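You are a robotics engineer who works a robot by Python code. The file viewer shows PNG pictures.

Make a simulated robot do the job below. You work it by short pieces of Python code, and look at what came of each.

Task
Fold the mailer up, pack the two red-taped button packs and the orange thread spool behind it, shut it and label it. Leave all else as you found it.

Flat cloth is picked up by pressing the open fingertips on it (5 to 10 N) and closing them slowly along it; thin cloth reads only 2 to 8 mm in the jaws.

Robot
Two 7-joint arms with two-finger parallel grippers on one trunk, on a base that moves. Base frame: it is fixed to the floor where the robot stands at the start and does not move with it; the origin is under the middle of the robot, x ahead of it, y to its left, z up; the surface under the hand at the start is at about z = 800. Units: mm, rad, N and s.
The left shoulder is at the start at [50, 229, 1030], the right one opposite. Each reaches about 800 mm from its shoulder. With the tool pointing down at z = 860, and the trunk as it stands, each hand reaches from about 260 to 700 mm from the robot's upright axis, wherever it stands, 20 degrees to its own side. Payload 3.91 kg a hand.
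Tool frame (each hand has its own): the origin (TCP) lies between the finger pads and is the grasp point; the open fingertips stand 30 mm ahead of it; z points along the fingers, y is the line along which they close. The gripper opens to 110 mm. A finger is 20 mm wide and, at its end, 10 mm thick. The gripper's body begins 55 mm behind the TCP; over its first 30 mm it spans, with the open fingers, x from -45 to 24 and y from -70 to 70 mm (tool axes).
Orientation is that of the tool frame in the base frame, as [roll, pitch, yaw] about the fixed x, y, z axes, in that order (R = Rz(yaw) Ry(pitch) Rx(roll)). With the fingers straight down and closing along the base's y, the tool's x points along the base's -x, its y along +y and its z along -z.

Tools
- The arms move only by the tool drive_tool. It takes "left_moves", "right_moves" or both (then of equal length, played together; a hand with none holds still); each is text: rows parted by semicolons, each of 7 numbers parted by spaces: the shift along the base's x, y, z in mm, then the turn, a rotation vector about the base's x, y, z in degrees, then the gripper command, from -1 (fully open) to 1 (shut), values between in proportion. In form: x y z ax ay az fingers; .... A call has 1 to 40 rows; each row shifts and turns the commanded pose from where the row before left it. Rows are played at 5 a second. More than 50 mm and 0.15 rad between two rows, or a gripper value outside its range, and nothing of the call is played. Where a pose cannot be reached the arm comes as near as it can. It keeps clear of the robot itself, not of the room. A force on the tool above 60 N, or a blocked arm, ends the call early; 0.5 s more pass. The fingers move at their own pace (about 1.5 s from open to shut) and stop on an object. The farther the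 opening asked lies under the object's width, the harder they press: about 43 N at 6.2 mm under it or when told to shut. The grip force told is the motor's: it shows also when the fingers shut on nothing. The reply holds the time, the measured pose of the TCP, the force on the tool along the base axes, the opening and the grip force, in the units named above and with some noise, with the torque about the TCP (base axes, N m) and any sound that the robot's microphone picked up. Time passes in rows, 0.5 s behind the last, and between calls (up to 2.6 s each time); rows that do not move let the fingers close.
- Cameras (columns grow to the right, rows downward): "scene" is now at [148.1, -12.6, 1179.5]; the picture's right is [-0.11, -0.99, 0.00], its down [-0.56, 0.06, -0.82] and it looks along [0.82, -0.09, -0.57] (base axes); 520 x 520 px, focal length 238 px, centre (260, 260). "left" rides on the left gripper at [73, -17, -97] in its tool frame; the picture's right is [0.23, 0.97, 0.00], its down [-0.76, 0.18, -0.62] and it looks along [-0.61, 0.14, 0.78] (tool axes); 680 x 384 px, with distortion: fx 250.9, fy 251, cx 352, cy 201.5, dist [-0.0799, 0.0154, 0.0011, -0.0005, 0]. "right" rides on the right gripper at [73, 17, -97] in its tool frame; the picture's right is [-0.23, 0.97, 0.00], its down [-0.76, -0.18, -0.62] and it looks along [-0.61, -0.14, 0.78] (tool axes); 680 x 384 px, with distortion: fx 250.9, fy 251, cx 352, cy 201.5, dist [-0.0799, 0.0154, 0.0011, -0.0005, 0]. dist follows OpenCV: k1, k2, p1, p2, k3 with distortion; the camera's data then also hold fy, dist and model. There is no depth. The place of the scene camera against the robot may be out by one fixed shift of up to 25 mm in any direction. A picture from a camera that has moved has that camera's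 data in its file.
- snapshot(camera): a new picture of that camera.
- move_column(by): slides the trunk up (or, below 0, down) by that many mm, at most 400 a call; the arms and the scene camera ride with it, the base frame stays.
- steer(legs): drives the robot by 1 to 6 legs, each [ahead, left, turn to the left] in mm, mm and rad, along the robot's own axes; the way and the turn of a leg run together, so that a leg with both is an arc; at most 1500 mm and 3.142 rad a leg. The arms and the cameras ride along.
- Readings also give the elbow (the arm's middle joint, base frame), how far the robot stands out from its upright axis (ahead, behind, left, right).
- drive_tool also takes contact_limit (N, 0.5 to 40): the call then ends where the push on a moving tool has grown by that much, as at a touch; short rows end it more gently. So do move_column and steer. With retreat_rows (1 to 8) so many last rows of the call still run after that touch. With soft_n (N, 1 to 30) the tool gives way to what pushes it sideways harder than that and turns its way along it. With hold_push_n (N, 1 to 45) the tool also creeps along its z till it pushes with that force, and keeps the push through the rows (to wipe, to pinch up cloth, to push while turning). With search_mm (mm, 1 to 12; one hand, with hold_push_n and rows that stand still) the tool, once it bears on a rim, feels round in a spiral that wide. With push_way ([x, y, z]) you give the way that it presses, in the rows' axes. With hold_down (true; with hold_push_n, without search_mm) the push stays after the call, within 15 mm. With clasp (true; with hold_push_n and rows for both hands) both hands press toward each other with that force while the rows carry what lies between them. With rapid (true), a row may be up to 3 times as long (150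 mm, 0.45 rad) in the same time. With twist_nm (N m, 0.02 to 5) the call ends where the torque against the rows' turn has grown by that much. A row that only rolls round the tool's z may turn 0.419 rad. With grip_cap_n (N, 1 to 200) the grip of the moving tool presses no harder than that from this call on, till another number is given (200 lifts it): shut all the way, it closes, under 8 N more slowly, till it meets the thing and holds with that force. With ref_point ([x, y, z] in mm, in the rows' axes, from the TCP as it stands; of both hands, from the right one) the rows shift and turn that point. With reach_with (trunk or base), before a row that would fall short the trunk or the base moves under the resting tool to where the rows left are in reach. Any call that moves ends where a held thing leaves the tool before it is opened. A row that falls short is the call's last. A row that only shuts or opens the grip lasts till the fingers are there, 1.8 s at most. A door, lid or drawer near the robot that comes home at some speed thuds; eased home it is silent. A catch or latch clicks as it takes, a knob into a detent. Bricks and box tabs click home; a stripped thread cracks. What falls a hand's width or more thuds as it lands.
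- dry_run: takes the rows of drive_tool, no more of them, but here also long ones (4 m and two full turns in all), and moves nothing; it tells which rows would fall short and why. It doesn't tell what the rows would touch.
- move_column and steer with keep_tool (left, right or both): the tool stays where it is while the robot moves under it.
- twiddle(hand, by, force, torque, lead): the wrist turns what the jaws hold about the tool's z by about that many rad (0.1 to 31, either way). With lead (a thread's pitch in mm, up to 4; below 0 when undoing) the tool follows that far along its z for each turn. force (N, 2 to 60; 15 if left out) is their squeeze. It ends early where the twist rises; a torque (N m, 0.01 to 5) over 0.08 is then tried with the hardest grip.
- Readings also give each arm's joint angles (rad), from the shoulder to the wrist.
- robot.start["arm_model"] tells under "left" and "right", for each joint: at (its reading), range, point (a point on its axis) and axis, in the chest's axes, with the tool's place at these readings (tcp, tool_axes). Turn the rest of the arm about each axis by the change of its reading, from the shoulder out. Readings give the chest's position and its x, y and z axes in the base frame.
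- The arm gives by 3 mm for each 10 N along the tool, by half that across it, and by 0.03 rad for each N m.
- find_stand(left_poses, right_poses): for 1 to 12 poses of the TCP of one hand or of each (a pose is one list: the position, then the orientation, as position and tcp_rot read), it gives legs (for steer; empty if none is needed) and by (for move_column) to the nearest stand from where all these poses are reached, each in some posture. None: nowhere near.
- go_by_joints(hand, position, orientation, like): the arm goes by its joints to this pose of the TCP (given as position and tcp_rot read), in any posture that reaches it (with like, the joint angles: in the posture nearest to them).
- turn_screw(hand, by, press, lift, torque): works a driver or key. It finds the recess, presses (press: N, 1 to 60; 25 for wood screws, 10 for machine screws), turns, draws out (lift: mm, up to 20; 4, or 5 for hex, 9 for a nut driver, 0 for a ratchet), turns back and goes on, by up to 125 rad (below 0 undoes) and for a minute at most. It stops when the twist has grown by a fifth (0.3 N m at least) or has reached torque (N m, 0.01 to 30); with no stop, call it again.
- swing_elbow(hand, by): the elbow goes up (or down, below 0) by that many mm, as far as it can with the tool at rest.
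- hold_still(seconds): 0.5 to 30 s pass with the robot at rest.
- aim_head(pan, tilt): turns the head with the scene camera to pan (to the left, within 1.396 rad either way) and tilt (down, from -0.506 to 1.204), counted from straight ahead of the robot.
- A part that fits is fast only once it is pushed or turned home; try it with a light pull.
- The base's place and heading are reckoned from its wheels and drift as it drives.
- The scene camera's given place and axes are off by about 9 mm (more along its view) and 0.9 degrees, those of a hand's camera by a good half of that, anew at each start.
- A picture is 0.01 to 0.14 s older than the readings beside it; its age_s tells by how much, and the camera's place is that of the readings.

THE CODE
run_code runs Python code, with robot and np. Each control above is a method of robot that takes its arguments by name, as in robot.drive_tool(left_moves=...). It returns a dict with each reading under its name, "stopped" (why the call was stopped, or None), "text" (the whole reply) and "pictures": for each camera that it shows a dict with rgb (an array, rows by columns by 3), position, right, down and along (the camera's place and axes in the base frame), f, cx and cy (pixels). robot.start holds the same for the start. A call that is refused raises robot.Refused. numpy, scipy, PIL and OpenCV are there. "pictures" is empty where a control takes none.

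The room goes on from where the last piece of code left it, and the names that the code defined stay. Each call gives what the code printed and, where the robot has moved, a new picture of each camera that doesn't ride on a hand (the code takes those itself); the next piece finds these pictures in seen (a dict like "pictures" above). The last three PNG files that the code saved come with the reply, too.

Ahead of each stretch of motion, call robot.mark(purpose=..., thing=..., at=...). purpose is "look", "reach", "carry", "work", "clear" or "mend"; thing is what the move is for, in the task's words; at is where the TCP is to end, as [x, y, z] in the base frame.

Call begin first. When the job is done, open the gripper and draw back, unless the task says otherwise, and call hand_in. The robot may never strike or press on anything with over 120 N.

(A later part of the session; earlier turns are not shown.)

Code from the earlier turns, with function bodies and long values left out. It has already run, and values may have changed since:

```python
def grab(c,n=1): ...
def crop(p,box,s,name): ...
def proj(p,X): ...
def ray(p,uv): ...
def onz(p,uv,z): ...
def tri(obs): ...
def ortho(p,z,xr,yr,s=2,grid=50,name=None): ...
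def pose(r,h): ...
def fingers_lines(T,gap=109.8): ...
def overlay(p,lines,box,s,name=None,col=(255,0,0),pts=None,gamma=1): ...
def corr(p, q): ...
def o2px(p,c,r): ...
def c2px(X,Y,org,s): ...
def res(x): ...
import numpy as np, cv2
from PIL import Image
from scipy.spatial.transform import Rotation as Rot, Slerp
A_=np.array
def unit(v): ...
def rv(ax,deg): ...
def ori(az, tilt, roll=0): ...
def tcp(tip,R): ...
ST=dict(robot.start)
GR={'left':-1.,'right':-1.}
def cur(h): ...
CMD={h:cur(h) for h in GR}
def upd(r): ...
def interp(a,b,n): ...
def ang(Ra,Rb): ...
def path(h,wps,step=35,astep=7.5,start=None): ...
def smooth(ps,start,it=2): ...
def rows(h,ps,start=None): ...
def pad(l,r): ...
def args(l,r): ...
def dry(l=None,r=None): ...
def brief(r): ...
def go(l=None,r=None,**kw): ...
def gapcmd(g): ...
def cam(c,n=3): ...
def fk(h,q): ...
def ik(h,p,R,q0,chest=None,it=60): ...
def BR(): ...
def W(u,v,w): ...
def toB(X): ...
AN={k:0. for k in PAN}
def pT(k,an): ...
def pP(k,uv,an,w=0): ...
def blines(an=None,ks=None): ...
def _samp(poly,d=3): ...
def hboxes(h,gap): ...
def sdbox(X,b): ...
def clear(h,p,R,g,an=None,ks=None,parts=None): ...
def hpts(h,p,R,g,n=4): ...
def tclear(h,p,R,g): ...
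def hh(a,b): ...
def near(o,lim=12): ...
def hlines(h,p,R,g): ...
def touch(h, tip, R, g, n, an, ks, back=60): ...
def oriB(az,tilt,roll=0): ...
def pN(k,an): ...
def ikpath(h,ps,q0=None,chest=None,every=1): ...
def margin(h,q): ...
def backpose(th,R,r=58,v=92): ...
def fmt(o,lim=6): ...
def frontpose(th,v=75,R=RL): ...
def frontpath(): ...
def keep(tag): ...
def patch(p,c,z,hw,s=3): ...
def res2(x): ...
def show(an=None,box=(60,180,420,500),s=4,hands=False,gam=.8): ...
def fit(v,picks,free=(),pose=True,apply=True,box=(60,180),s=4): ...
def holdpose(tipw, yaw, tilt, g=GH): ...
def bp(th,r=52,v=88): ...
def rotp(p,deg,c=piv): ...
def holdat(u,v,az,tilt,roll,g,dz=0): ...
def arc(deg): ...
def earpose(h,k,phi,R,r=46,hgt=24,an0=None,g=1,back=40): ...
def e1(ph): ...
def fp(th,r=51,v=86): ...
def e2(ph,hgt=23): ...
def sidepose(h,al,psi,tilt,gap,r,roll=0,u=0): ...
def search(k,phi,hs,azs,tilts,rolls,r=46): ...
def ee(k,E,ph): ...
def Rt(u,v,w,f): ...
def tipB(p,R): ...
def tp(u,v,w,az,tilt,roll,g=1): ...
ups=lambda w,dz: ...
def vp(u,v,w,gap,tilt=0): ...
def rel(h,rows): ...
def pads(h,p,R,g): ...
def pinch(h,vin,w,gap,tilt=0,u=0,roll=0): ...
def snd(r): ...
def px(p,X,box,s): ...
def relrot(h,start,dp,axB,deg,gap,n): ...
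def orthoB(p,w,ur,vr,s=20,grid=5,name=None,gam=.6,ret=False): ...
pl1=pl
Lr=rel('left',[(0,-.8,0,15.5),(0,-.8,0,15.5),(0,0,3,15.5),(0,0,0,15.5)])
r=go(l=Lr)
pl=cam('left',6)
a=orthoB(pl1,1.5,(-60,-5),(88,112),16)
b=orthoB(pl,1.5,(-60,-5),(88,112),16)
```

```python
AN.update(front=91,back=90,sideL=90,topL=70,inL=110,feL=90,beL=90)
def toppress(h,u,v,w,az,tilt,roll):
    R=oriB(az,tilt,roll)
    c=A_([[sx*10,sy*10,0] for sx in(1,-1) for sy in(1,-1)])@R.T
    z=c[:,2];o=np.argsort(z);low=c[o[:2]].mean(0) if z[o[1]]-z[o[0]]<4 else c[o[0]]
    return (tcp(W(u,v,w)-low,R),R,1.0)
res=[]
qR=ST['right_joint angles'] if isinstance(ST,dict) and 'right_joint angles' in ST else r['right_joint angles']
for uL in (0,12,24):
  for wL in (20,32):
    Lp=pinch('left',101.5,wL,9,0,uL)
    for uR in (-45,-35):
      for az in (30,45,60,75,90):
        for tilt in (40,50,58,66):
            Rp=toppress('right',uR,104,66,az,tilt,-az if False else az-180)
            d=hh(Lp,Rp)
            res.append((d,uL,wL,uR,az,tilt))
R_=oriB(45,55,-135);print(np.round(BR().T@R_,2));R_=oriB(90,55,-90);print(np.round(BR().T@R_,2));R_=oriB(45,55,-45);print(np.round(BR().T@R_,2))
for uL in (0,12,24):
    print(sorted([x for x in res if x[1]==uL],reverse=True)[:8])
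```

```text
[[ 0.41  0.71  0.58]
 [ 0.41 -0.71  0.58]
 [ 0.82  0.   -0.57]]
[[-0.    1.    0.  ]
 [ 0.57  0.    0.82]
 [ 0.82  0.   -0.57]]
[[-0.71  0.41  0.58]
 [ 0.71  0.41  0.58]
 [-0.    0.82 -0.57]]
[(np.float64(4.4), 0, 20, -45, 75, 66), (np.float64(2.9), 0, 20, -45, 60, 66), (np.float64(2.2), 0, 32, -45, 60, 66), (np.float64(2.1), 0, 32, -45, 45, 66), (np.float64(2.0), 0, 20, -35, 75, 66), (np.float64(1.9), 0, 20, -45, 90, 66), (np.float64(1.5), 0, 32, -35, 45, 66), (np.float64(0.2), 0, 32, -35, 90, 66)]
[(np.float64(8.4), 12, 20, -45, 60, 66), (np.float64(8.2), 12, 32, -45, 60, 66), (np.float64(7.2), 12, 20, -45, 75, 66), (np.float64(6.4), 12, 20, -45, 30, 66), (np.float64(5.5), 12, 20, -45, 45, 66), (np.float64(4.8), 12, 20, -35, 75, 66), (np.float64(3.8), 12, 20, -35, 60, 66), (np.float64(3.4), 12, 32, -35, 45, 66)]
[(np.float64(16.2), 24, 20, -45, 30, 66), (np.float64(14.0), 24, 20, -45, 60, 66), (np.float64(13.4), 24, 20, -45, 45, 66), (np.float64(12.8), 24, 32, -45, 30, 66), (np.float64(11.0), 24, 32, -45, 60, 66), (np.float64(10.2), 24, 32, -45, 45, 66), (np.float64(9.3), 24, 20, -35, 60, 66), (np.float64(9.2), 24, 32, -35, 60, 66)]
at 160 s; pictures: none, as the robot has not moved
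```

```python
def ppinch(h,vc,u,w,gap,pitch):
    s=1 if h=='left' else -1
    R=Rot.from_rotvec(BR()[:,1]*np.radians(-pitch)).as_matrix()@oriB(0,0,0)
    return (tcp(W(u,s*vc,w),R),R,gapcmd(gap))
p,R,g=ppinch('left',106,30,26,10,40);print(np.round(BR().T@R,2),'palm edge',np.round(toB(p+R@A_([24,0,-55])),1),'cam',np.round(toB(p+R@A_([73,-17,-97])),1))
Lr=[ppinch('left',103.8,u,w,15.5,pt) for u,w,pt in [(2,9,4),(6,13,9),(10,16,15),(15,19,21),(20,22,27),(25,24,33),(28,26,38),(30,27,40)]]
for x in Lr+[ppinch('left',106,30,14,10,40)]: print(tipB(*x[:2]),fmt(clear('left',*x),8),round(tclear('left',*x)),hh(x,(*cur('right')[:2],GR['right'])))
dry(l=Lr+[ppinch('left',106,30,8,10,40)])
```

```text
[[-0.77  0.    0.64]
 [-0.    1.    0.  ]
 [-0.64  0.   -0.77]] palm edge [-43.  106.   75.7] cam [-107.6   89.    76.4]
[  2.  103.8   9. ] {'base': (6.9, 'tip-'), 'feL': (4.8, 'tip+'), 'beL': (4.8, 'fin+'), 'sideL': (0.3, 'fin+'), 'topL': (0.3, 'fin+'), 'inL': (5.2, 'tip-')} 10 49.9
[  6.  103.8  13. ] {'feL': (4.8, 'fin+'), 'beL': (4.8, 'tip+'), 'sideL': (0.3, 'fin+'), 'topL': (0.3, 'fin+'), 'inL': (5.2, 'tip-')} 13 46.6
[ 10.  103.8  16. ] {'feL': (4.8, 'fin+'), 'beL': (4.8, 'tip+'), 'sideL': (0.3, 'fin+'), 'topL': (0.3, 'fin+'), 'inL': (5.2, 'tip-')} 15 44.7
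[ 15.  103.8  19. ] {'feL': (4.8, 'fin+'), 'beL': (4.8, 'fin+'), 'sideL': (0.3, 'fin+'), 'topL': (0.3, 'fin+'), 'inL': (5.2, 'tip-')} 17 43.7
[ 20.  103.8  22. ] {'feL': (4.9, 'fin+'), 'beL': (4.8, 'fin+'), 'sideL': (0.3, 'fin+'), 'topL': (0.3, 'fin+'), 'inL': (5.2, 'tip-')} 19 43.2
[ 25.  103.8  24. ] {'feL': (5.7, 'fin+'), 'beL': (4.8, 'fin+'), 'sideL': (0.3, 'tip+'), 'topL': (0.3, 'fin+'), 'inL': (5.2, 'tip-')} 20 43.2
[ 28.  103.8  26. ] {'feL': (6.0, 'fin+'), 'beL': (4.8, 'fin+'), 'sideL': (0.3, 'fin+'), 'topL': (0.3, 'fin+'), 'inL': (5.2, 'tip-')} 21 43.5
[ 30.  103.8  27. ] {'feL': (6.6, 'fin+'), 'beL': (4.8, 'fin+'), 'sideL': (0.3, 'fin+'), 'topL': (0.3, 'fin+'), 'inL': (5.2, 'tip-')} 22 43.9
[ 30. 106.  14.] {'base': (6.1, 'tip-'), 'feL': (2.0, 'body'), 'beL': (2.8, 'fin-'), 'sideL': (-0.2, 'body'), 'topL': (-2.4, 'body'), 'inL': (-2.4, 'body')} 9 50.2
every row is in reach
at 160 s; pictures: scene
```

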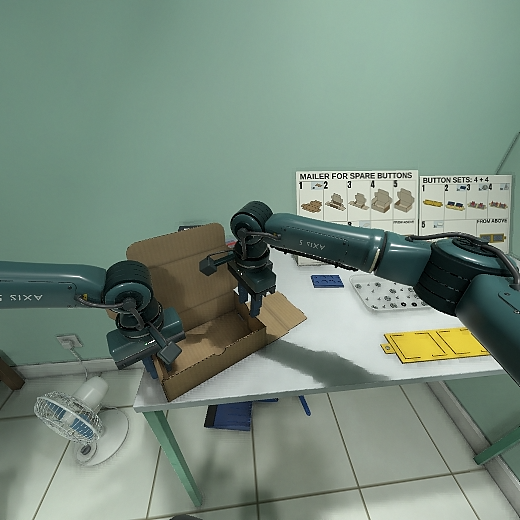

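```python
Lr=[ppinch('left',103.8,u,w,19,pt) for u,w,pt in [(1,8,3),(5,13,8),(10,17,14),(15,20,20),(20,23,26),(25,25,32),(28,26,37),(30,27,40)]]
Lr+=[ppinch('left',vc,30,w,10.2,40) for vc,w in [(105,26),(106.1,25),(106.1,24)]]
robot.mark(purpose='work',thing='top of the left inner wall, pressed down with the palm edge',at=[float(x) for x in ppinch('left',106,30,15,10,40)[0]])
r=go(l=Lr);snd(r)
Lr=rel('left',[(0,0,-4,None)]*3+[(0,0,-3,None)]*4)
r=go(l=Lr,contact_limit=30);snd(r);print(tipB(*cur('left')[:2]))
v=show()
```

```text
t 162.4 stopped: None | left joints allow a turn about the tool's z of: [2.443, -4.363]
  left [431.2 142.6 853.1] err [-0.5  0.1  4.6] 0.7deg F [-0.6, -1.8, 7.5] gap 10.8 6.7 q [1.763, 0.415, -2.183, 2.133, -2.265, 1.499, -0.764]
  right [522.6 -47.5 888.2] err [-0.1  0.1  5.4] 0.5deg F [1.4, 1.5, 15.9] gap 37.1 0.1 q [1.438, 0.314, -1.477, 1.381, -1.74, 1.538, -1.011]
extra: []
t 163.4 stopped: stopped in row 1 (left hand): the held thing left the tool; the commanded pose is now the measured one | left joints allow a turn about the tool's z of: [2.443, -4.363] / stopped in row 1 (left hand): the held thing left the tool; the commanded pose is now the measured one
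  left [431.4 142.  851.4] err [-0.3 -0.5 26.9] 0.7deg F [-0.4, 0.9, -1.2] gap 9.7 4.5 q [1.763, 0.415, -2.185, 2.135, -2.271, 1.501, -0.763]
  right [523.5 -47.7 889. ] err [ 0.8 -0.1  6.2] 0.7deg F [2.2, 0.3, 2.5] gap 38.1 0.1 q [1.442, 0.316, -1.475, 1.382, -1.738, 1.538, -1.009]
extra: ['stopped in row 1 (left hand): the held thing left the tool; the commanded pose is now the measured one']
[ 29.7 105.5  27.1]
at 163 s; pictures: scene, a.png, b.png, c.png
```

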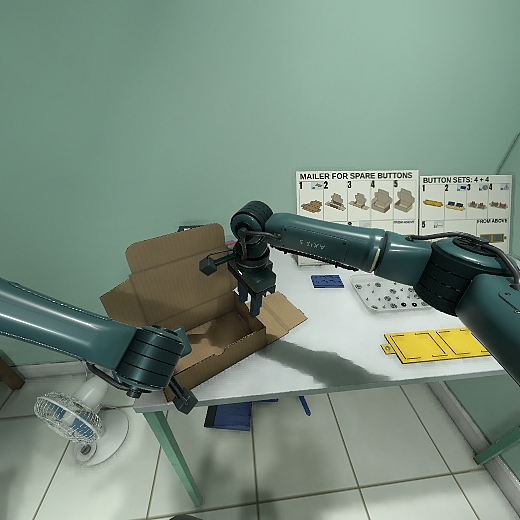

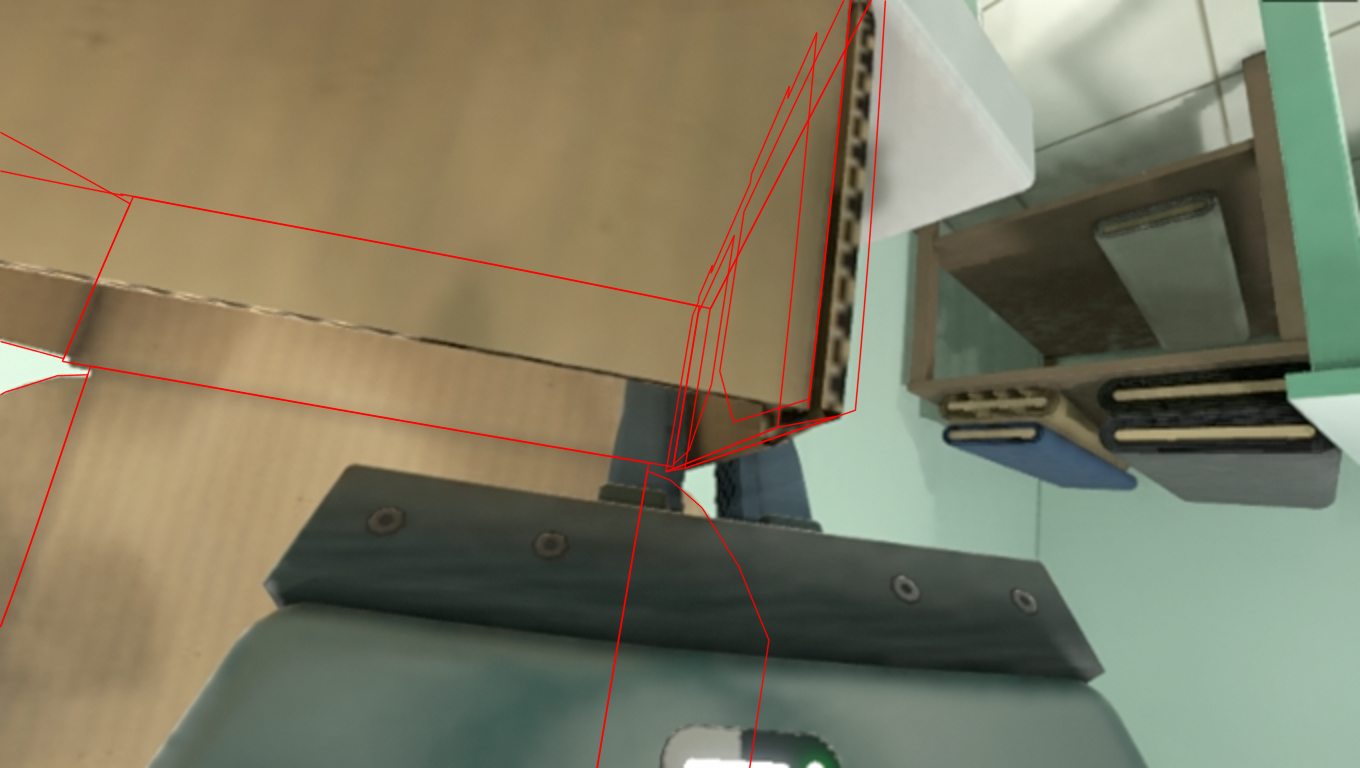

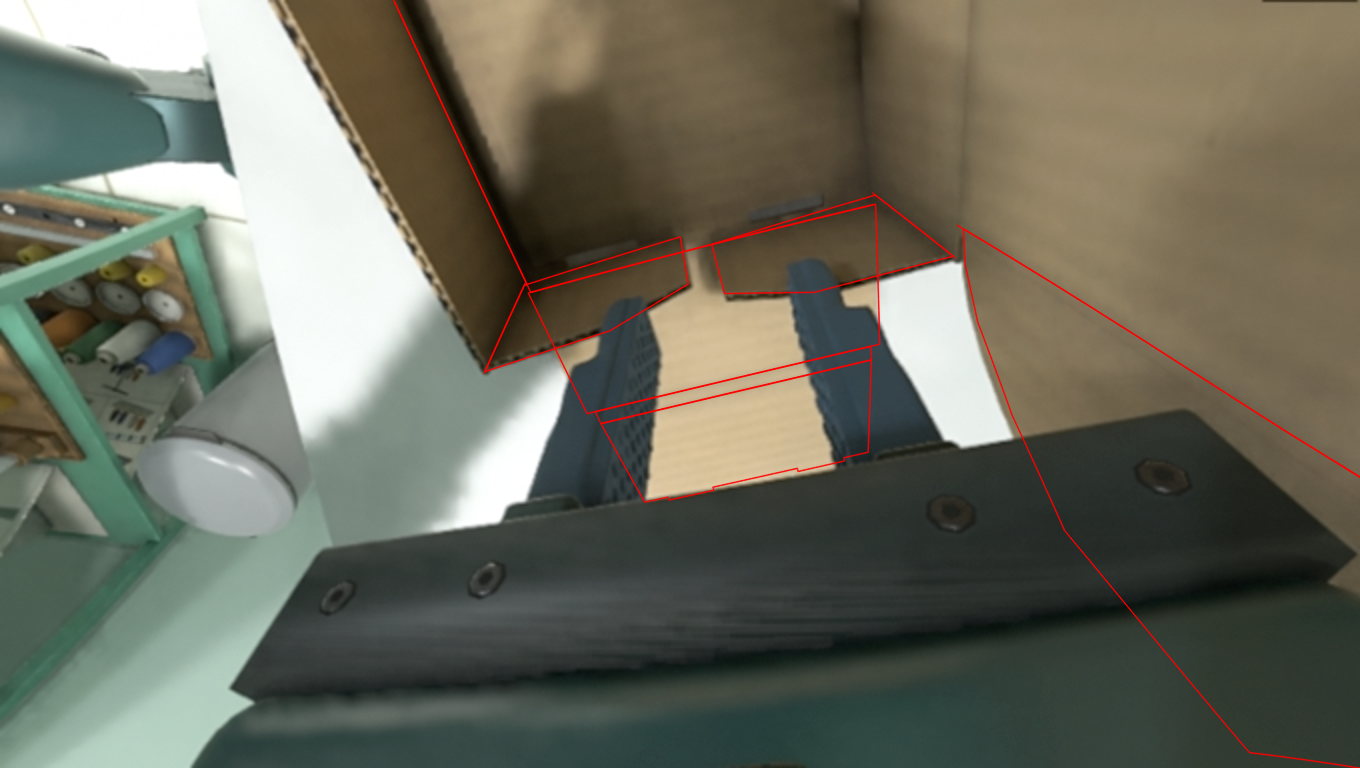

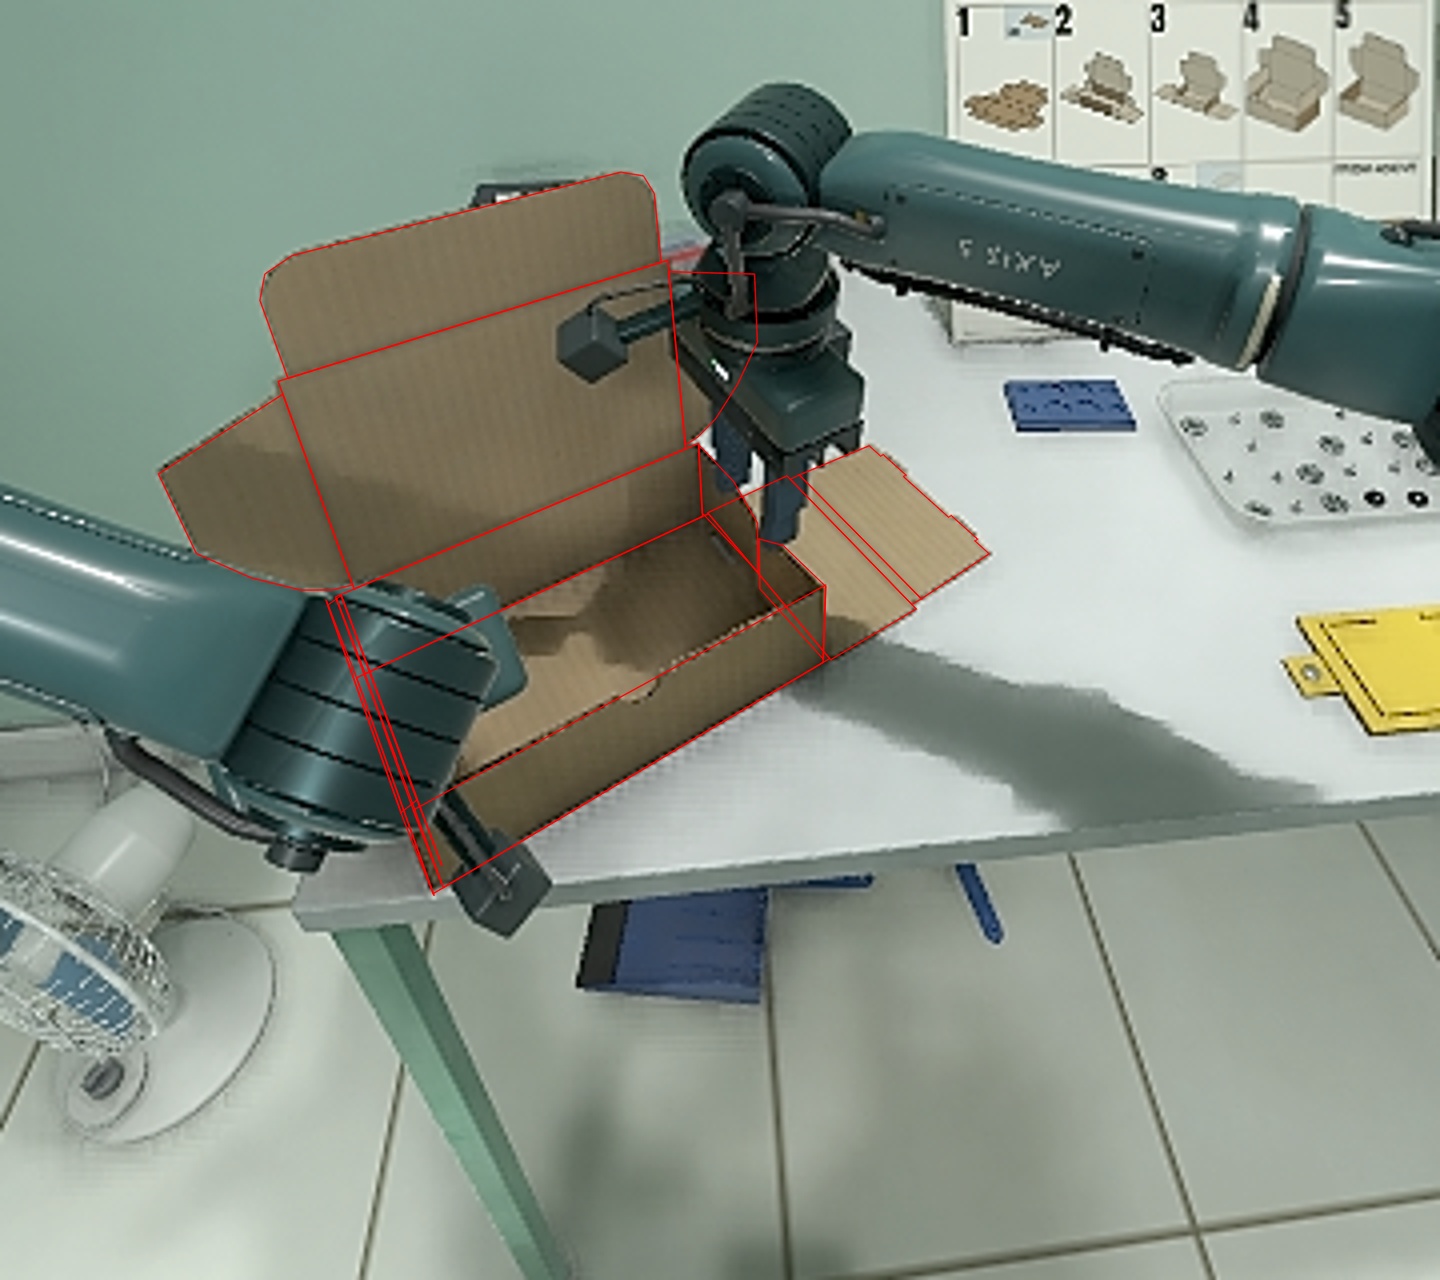

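```python
print(CMD['left'][0],cur('left')[0],CMD['right'][0],cur('right')[0])
Lr=rel('left',[(0,.2,-4,None)]*3+[(0,0,-3,None)]*4+[(0,0,0,None)])
Rr=rel('right',[(0,0,-1.5,None)]*2+[(0,0,0,None)]*6)
r=go(l=Lr,r=Rr,contact_limit=32);snd(r);print(tipB(*cur('left')[:2]))
pl=cam('left',3);overlay(pl,[],(250,120,480,300),5,'a.png',gamma=.7)
```

```text
[431.4 142.  851.4] [431.4 142.  851.4] [522.724 -47.584 882.844] [523.5 -47.7 889. ]
t 165.2 stopped: None | left joints allow a turn about the tool's z of: [2.443, -4.363] / right joints allow a turn about the tool's z of: [4.189, -1.92]
  left [430.8 143.1 838.9] err [-0.3  0.6 11.5] 0.9deg F [-1.5, 2.6, 27.4] gap 9.8 4.9 q [1.73, 0.414, -2.196, 2.11, -2.29, 1.482, -0.756]
  right [522.6 -46.8 889.1] err [-0.1  0.8  9.3] 0.7deg F [1.5, -0.3, 7.2] gap 37.9 0.0 q [1.438, 0.312, -1.477, 1.377, -1.74, 1.536, -1.012]
extra: []
[ 29.3 106.9  14.3]
at 165 s; pictures: scene, a.png
```

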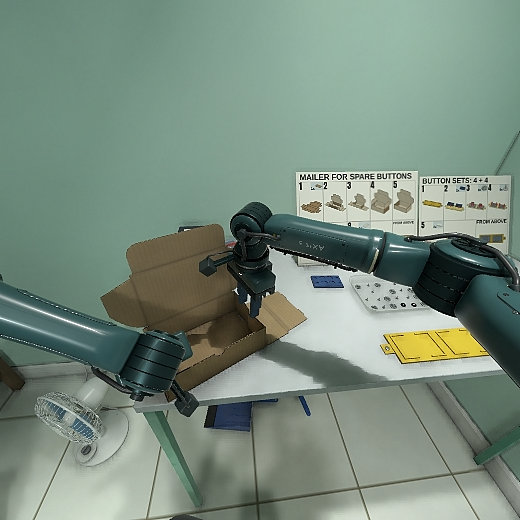

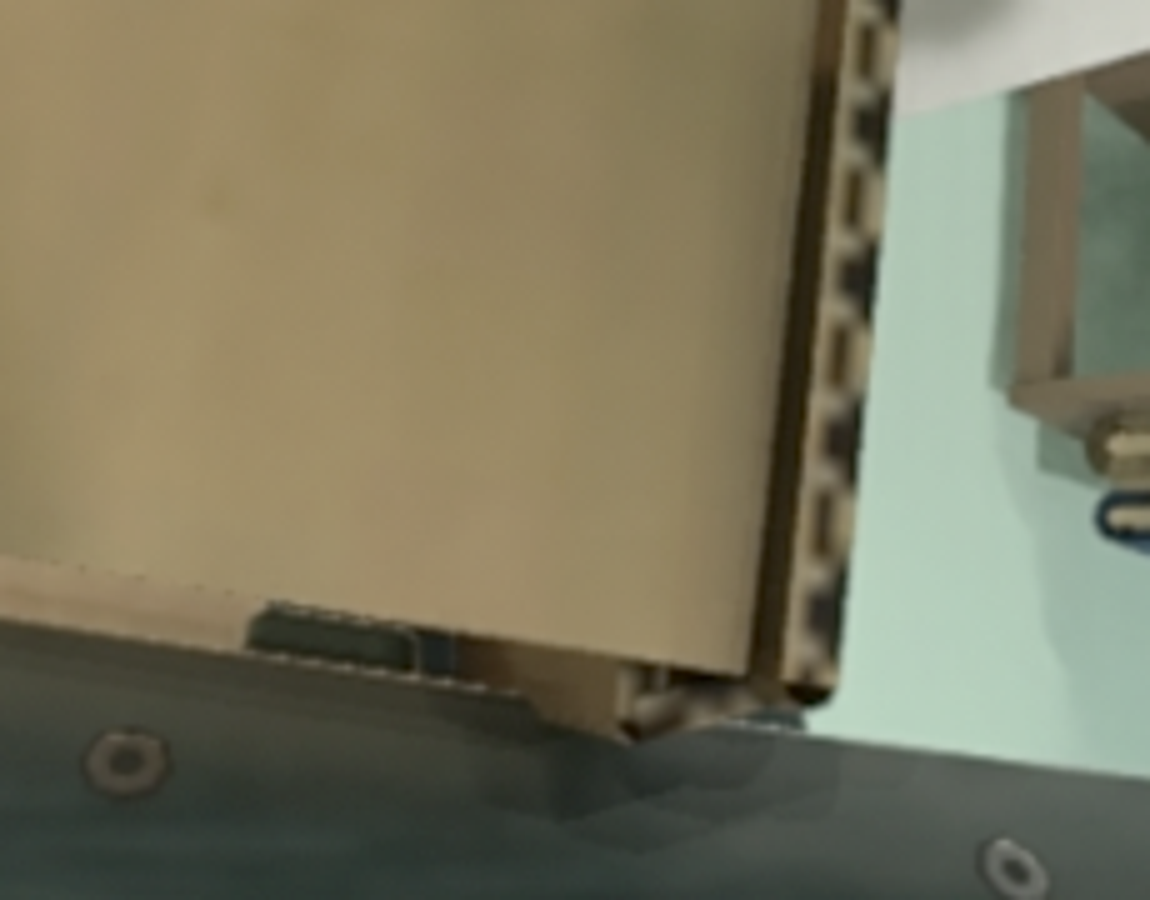

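```python
CMD['right']=(cur('right')[0]-[0,0,3],CMD['right'][1])
Lr=rel('left',[(0,0,0,6.5)]*5)
r=go(l=Lr,grip_cap_n=22);snd(r);print(tipB(*cur('left')[:2]))
pl=cam('left',3);overlay(pl,[],(250,120,480,300),5,'a.png',gamma=.7)
```

```text
t 166.6 stopped: None | left joints allow a turn about the tool's z of: [2.443, -4.363]
  left [430.6 143.3 838.6] err [-0.5  0.8 11.2] 1.1deg F [-3.7, 5.8, 27.6] gap 8.4 19.8 q [1.73, 0.415, -2.194, 2.11, -2.288, 1.478, -0.759]
  right [522.5 -46.8 889.1] err [-0.1  0.   3. ] 0.7deg F [0.8, 0.0, 6.6] gap 37.9 0.1 q [1.438, 0.312, -1.477, 1.377, -1.74, 1.536, -1.012]
extra: []
[ 29.2 107.2  14. ]
at 167 s; pictures: scene, a.png
```

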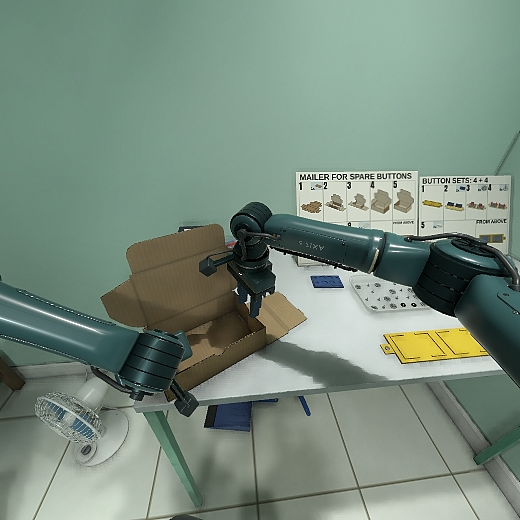

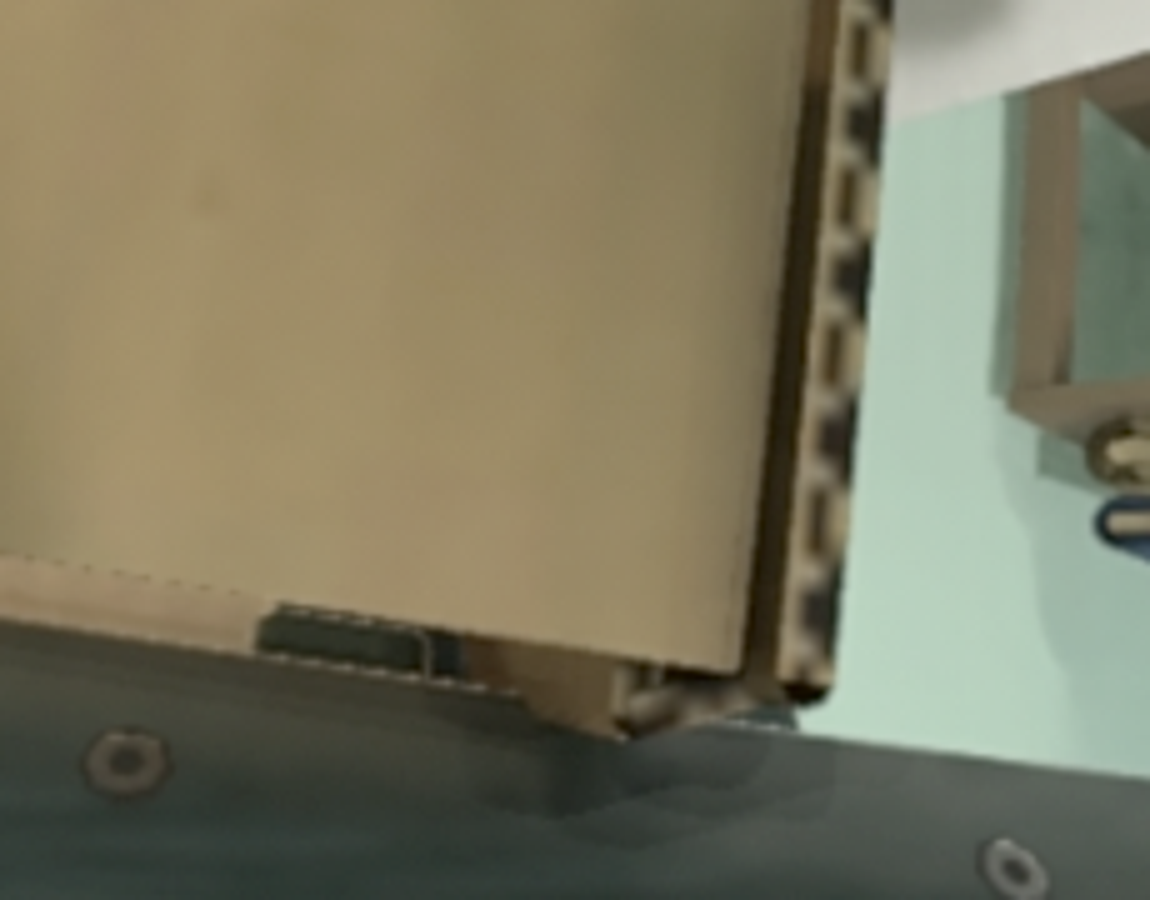

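```python
Lr=rel('left',[(0,0,-2.5,6.5),(0,0,-2,6.5),(0,0,0,6.5),(0,0,0,6.5)]+[(0,0,0,9.6)]*4)
r=go(l=Lr);snd(r);print(tipB(*cur('left')[:2]))
pl=cam('left',3);overlay(pl,[],(250,120,480,300),5,'a.png',gamma=.7)
```

```text
t 168.3 stopped: None | left joints allow a turn about the tool's z of: [2.443, -4.363]
  left [431.3 142.1 835.2] err [ 0.2 -0.4 12.3] 1.9deg F [-2.8, 6.1, 29.0] gap 10.0 13.4 q [1.728, 0.424, -2.194, 2.11, -2.288, 1.461, -0.766]
  right [522.4 -46.8 889.2] err [-0.2  0.   3.1] 0.8deg F [1.5, -0.7, 6.4] gap 37.9 0.0 q [1.438, 0.312, -1.477, 1.379, -1.74, 1.536, -1.011]
extra: []
[ 28.9 105.5  10.3]
at 168 s; pictures: scene, a.png
```

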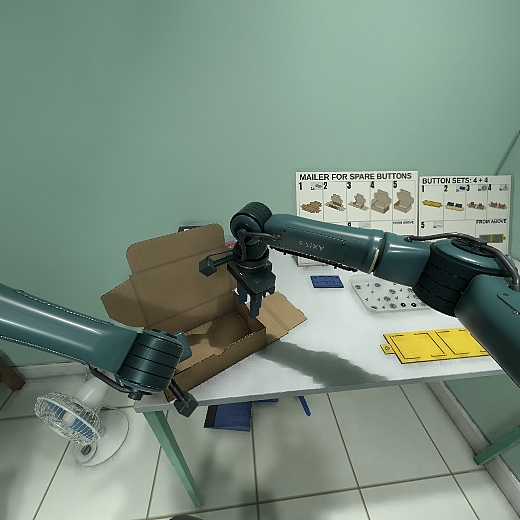

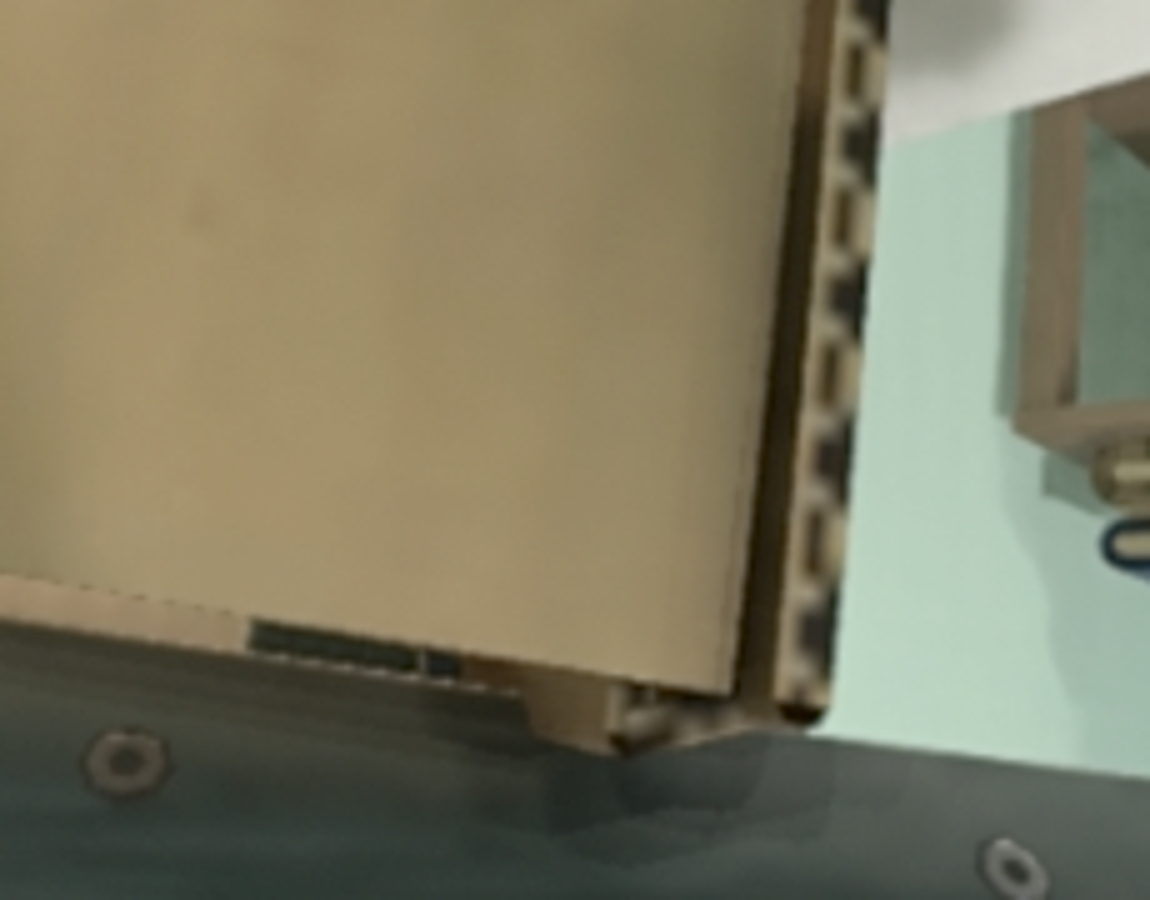

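```python
print([k for k in r.keys() if not k.startswith(('left_','right_'))])
pl=cam('left',10);bx=(355,240,425,285)
overlay(pl,[],bx,20,'a.png',gamma=.6)
AN.update(topL=72,inL=108,front=91)
for nm,k,uv in [('side top','sideL',(-67.8,172.3)),('strip outer','topL',(-63.8,172.3)),('strip inner','topL',(-63.8,179.7)),('front top','front',(-129.6,105.3)),('front top 95','front',(-129.6,95.3))]:
    X=pP(k,[uv],AN);print(nm,np.round(toB(X[0]),1),px(pl,X,bx,20))
print(toB(pl['position']))
pr=cam('right',4);overlay(pr,blines(),(200,60,540,260),4,'b.png',gamma=.7)
```

```text
['stopped', 'text', 'time_s', "left joints allow a turn about the tool's z of", 'trunk travel left (down, up)', 'robot x, y, heading', 'stands out', 'chest position', 'chest axes', 'head pan, tilt', 'pictures']
side top [-67.8 109.7  62.6] [1139.  588.]
strip outer [-63.8 109.7  62.6] [991. 566.]
strip inner [-63.8 102.7  64.9] [341. 688.]
front top [-65.7 105.3  62.8] [658. 537.]
front top 95 [-65.7  95.3  62.8] [-287.  386.]
[-116.909   88.508   62.816]
at 168 s; pictures: a.png, b.png
```

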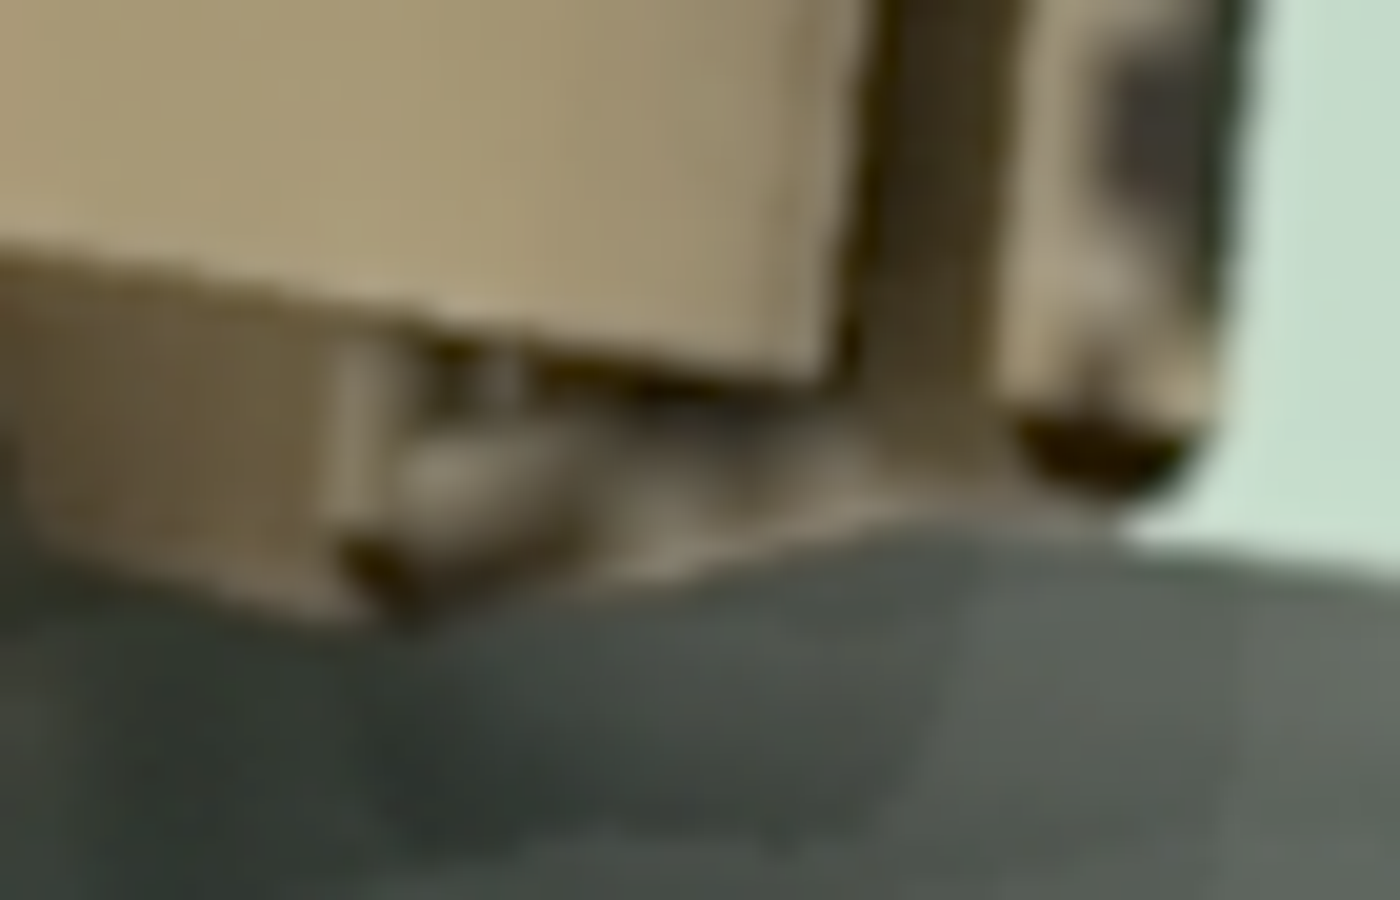

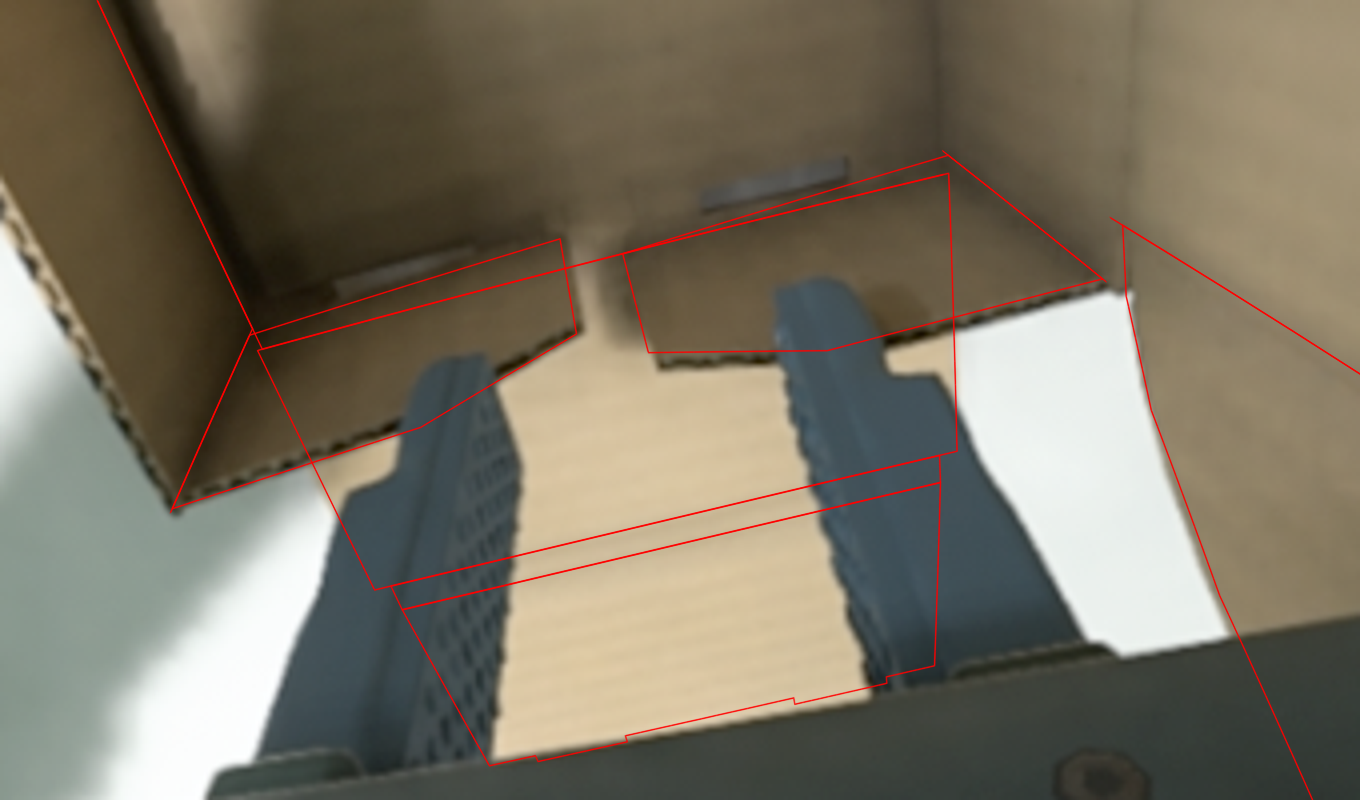

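```python
Lr=rel('left',[(0,0,0,13),(0,0,4,13),(0,0,5,13),(0,0,5,13),(0,0,4,13),(0,0,0,13),(0,0,0,13)])
Rr=[(CMD['right'][0],CMD['right'][1],GR['right'])]*3+relrot('right',CMD['right'],(-2.2,0,-.3),(0,1,0),2.0,38.5,4)
robot.mark(purpose='mend',thing='front wall, which leans in under the left top strip',at=[float(x) for x in Rr[-1][0]])
r=go(l=Lr,r=Rr);snd(r);print(tipB(*cur('left')[:2]),tipB(*cur('right')[:2]))
pl=cam('left',4);overlay(pl,[],(250,120,480,300),5,'a.png',gamma=.7)
AN.update(front=89.5,back=89.5)
pr=cam('right',4);overlay(pr,blines(),(200,60,540,260),4,'b.png',gamma=.7)
```

```text
t 169.8 stopped: None | left hand out of reach, approached as far as the arm can: row 1 (row 1: the arm can't take that pose from this posture; short by 0.0 mm and 0.052 rad) / left joints allow a turn about the tool's z of: [2.443, -4.538] / right joints allow a turn about the tool's z of: [4.189, -1.92]
  left [431.  141.8 838. ] err [-0.1 -0.7 -2.9] 3.7deg F [0.8, -0.4, 1.5] gap 13.0 0.5 q [1.738, 0.442, -2.182, 2.112, -2.258, 1.435, -0.798]
  right [523.  -47.  889.1] err [1.4 0.4 3.3] 2.7deg F [-0.2, 0.3, 8.4] gap 37.9 0.1 q [1.44, 0.316, -1.477, 1.382, -1.738, 1.536, -1.009]
extra: []
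[ 27.7 105.4  12.5] [   2.1 -103.9   57.7]
at 170 s; pictures: scene, a.png, b.png
```

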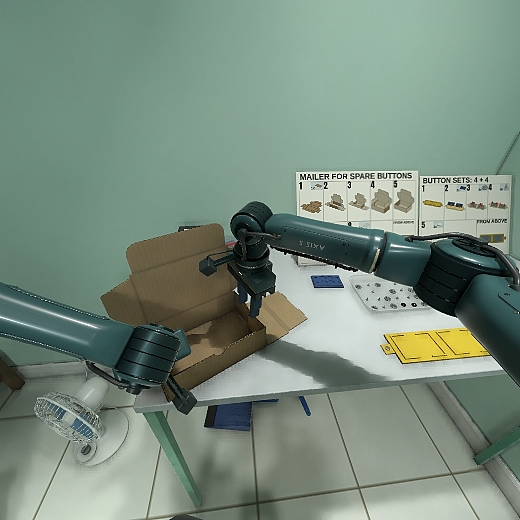

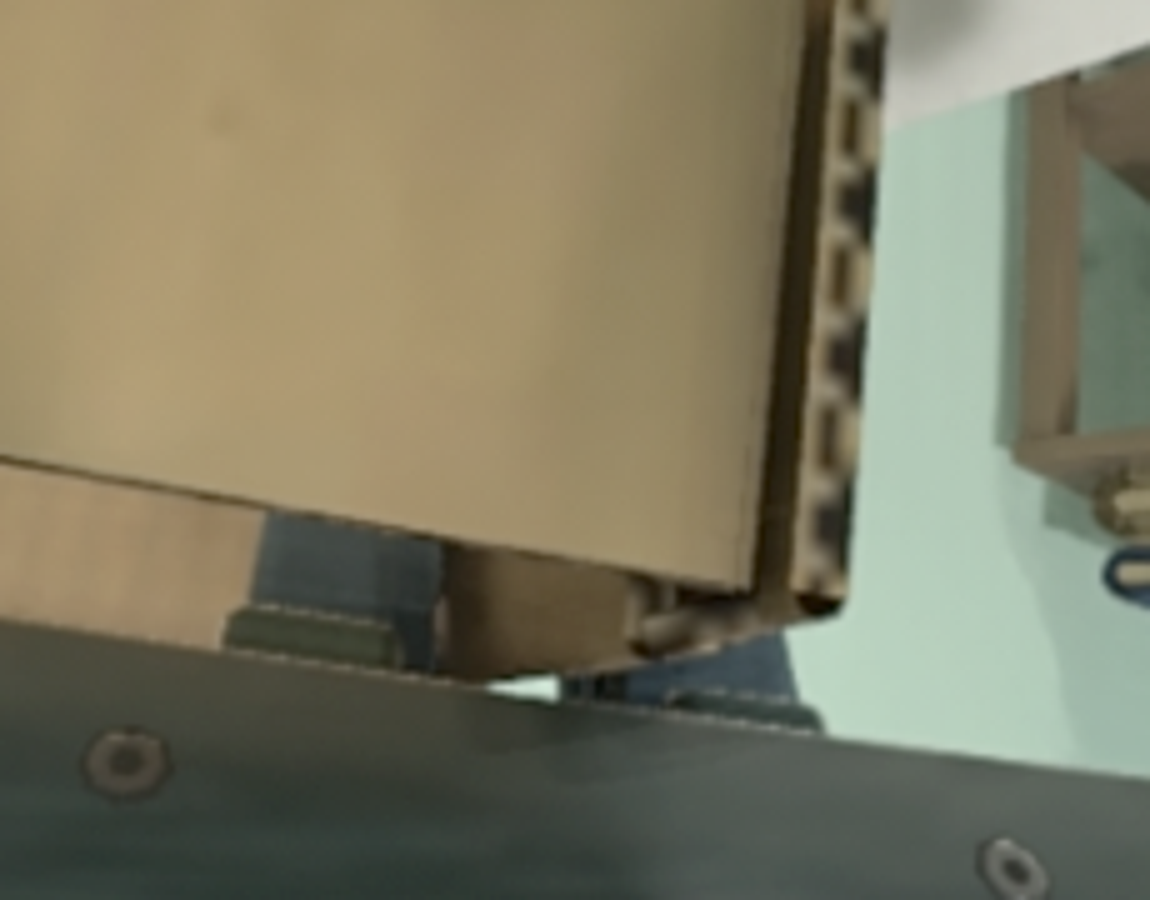

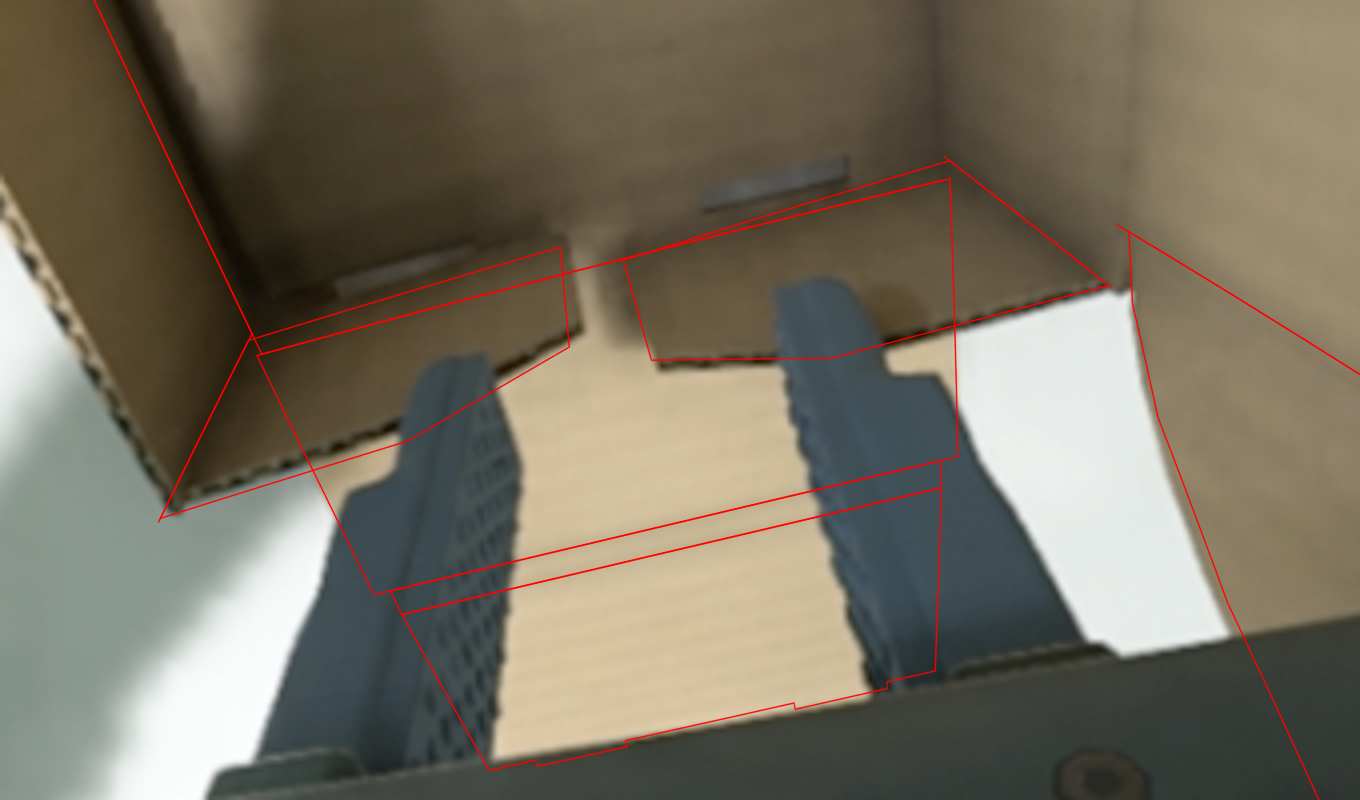

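```python
print([j['range'] for j in robot.start['arm_model']['left']['joints']] if 'joints' in robot.start['arm_model']['left'] else robot.start['arm_model']['left'])
CMD['left']=(cur('left')[0].copy(),cur('left')[1]);CMD['right']=(cur('right')[0]-[0,0,3.5],cur('right')[1])
print(np.round(BR().T@cur('left')[1],3))
Rr=relrot('right',CMD['right'],(-2.2,0,-.3),(0,1,0),2.0,38.5,4)
r=go(r=Rr);snd(r);print(tipB(*cur('left')[:2]),tipB(*cur('right')[:2]))
pl=cam('left',4);overlay(pl,[],(250,120,480,300),5,'a.png',gamma=.7)
pr=cam('right',4);overlay(pr,blines(),(200,60,540,260),4,'b.png',gamma=.7)
```

```text
{'at': [1.67796, 0.5318, -1.19991, 1.47602, -1.51268, 2.00172, -2.16718], 'range': [[-1.15192, 2.96706], [-0.40143, 2.56563], [-2.56563, 2.56563], [0.03491, 2.51327], [-2.86234, 2.86234], [-2.00713, 2.00713], [-3.00197, 3.00197]], 'point': [[50.0, 164.6, 0.0], [50.0, 229.0, 0.0], [129.7, 276.2, 8.6], [324.3, 370.1, 36.8], [389.5, 309.6, 78.0], [493.6, 156.2, 163.2], [493.6, 156.2, 108.2]], 'axis': [[0.0, -1.0, 0.0], [-0.107, 0.0, 0.9943], [-0.857, -0.507, -0.0922], [0.2824, -0.3124, -0.907], [-0.5103, 0.7517, -0.4178], [0.8273, 0.5617, 0.0002], [-0.0002, 0.0, 1.0]], 'slides': [False, False, False, False, False, False, False], 'tcp': [493.7, 156.2, -26.8], 'tool_axes': [[-1.0, -0.0001, -0.0002], [-0.0001, 1.0, 0.0], [0.0002, 0.0, -1.0]]}
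[[-0.8    0.008  0.6  ]
 [-0.002  1.    -0.015]
 [-0.6   -0.013 -0.8  ]]
t 170.8 stopped: None | right joints allow a turn about the tool's z of: [4.014, -1.92]
  left [431.  141.9 837.9] err [ 0.   0.1 -0.1] 0.0deg F [-0.2, -1.3, 2.5] gap 13.0 0.3 q [1.738, 0.442, -2.182, 2.112, -2.258, 1.436, -0.796]
  right [522.8 -47.  889.2] err [0.8 0.6 3.8] 0.6deg F [0.9, 0.5, 8.1] gap 37.7 0.2 q [1.442, 0.3, -1.477, 1.356, -1.724, 1.557, -1.019]
extra: []
[ 27.8 105.4  12.4] [   1.1 -103.8   57.7]
at 171 s; pictures: scene, a.png, b.png
```

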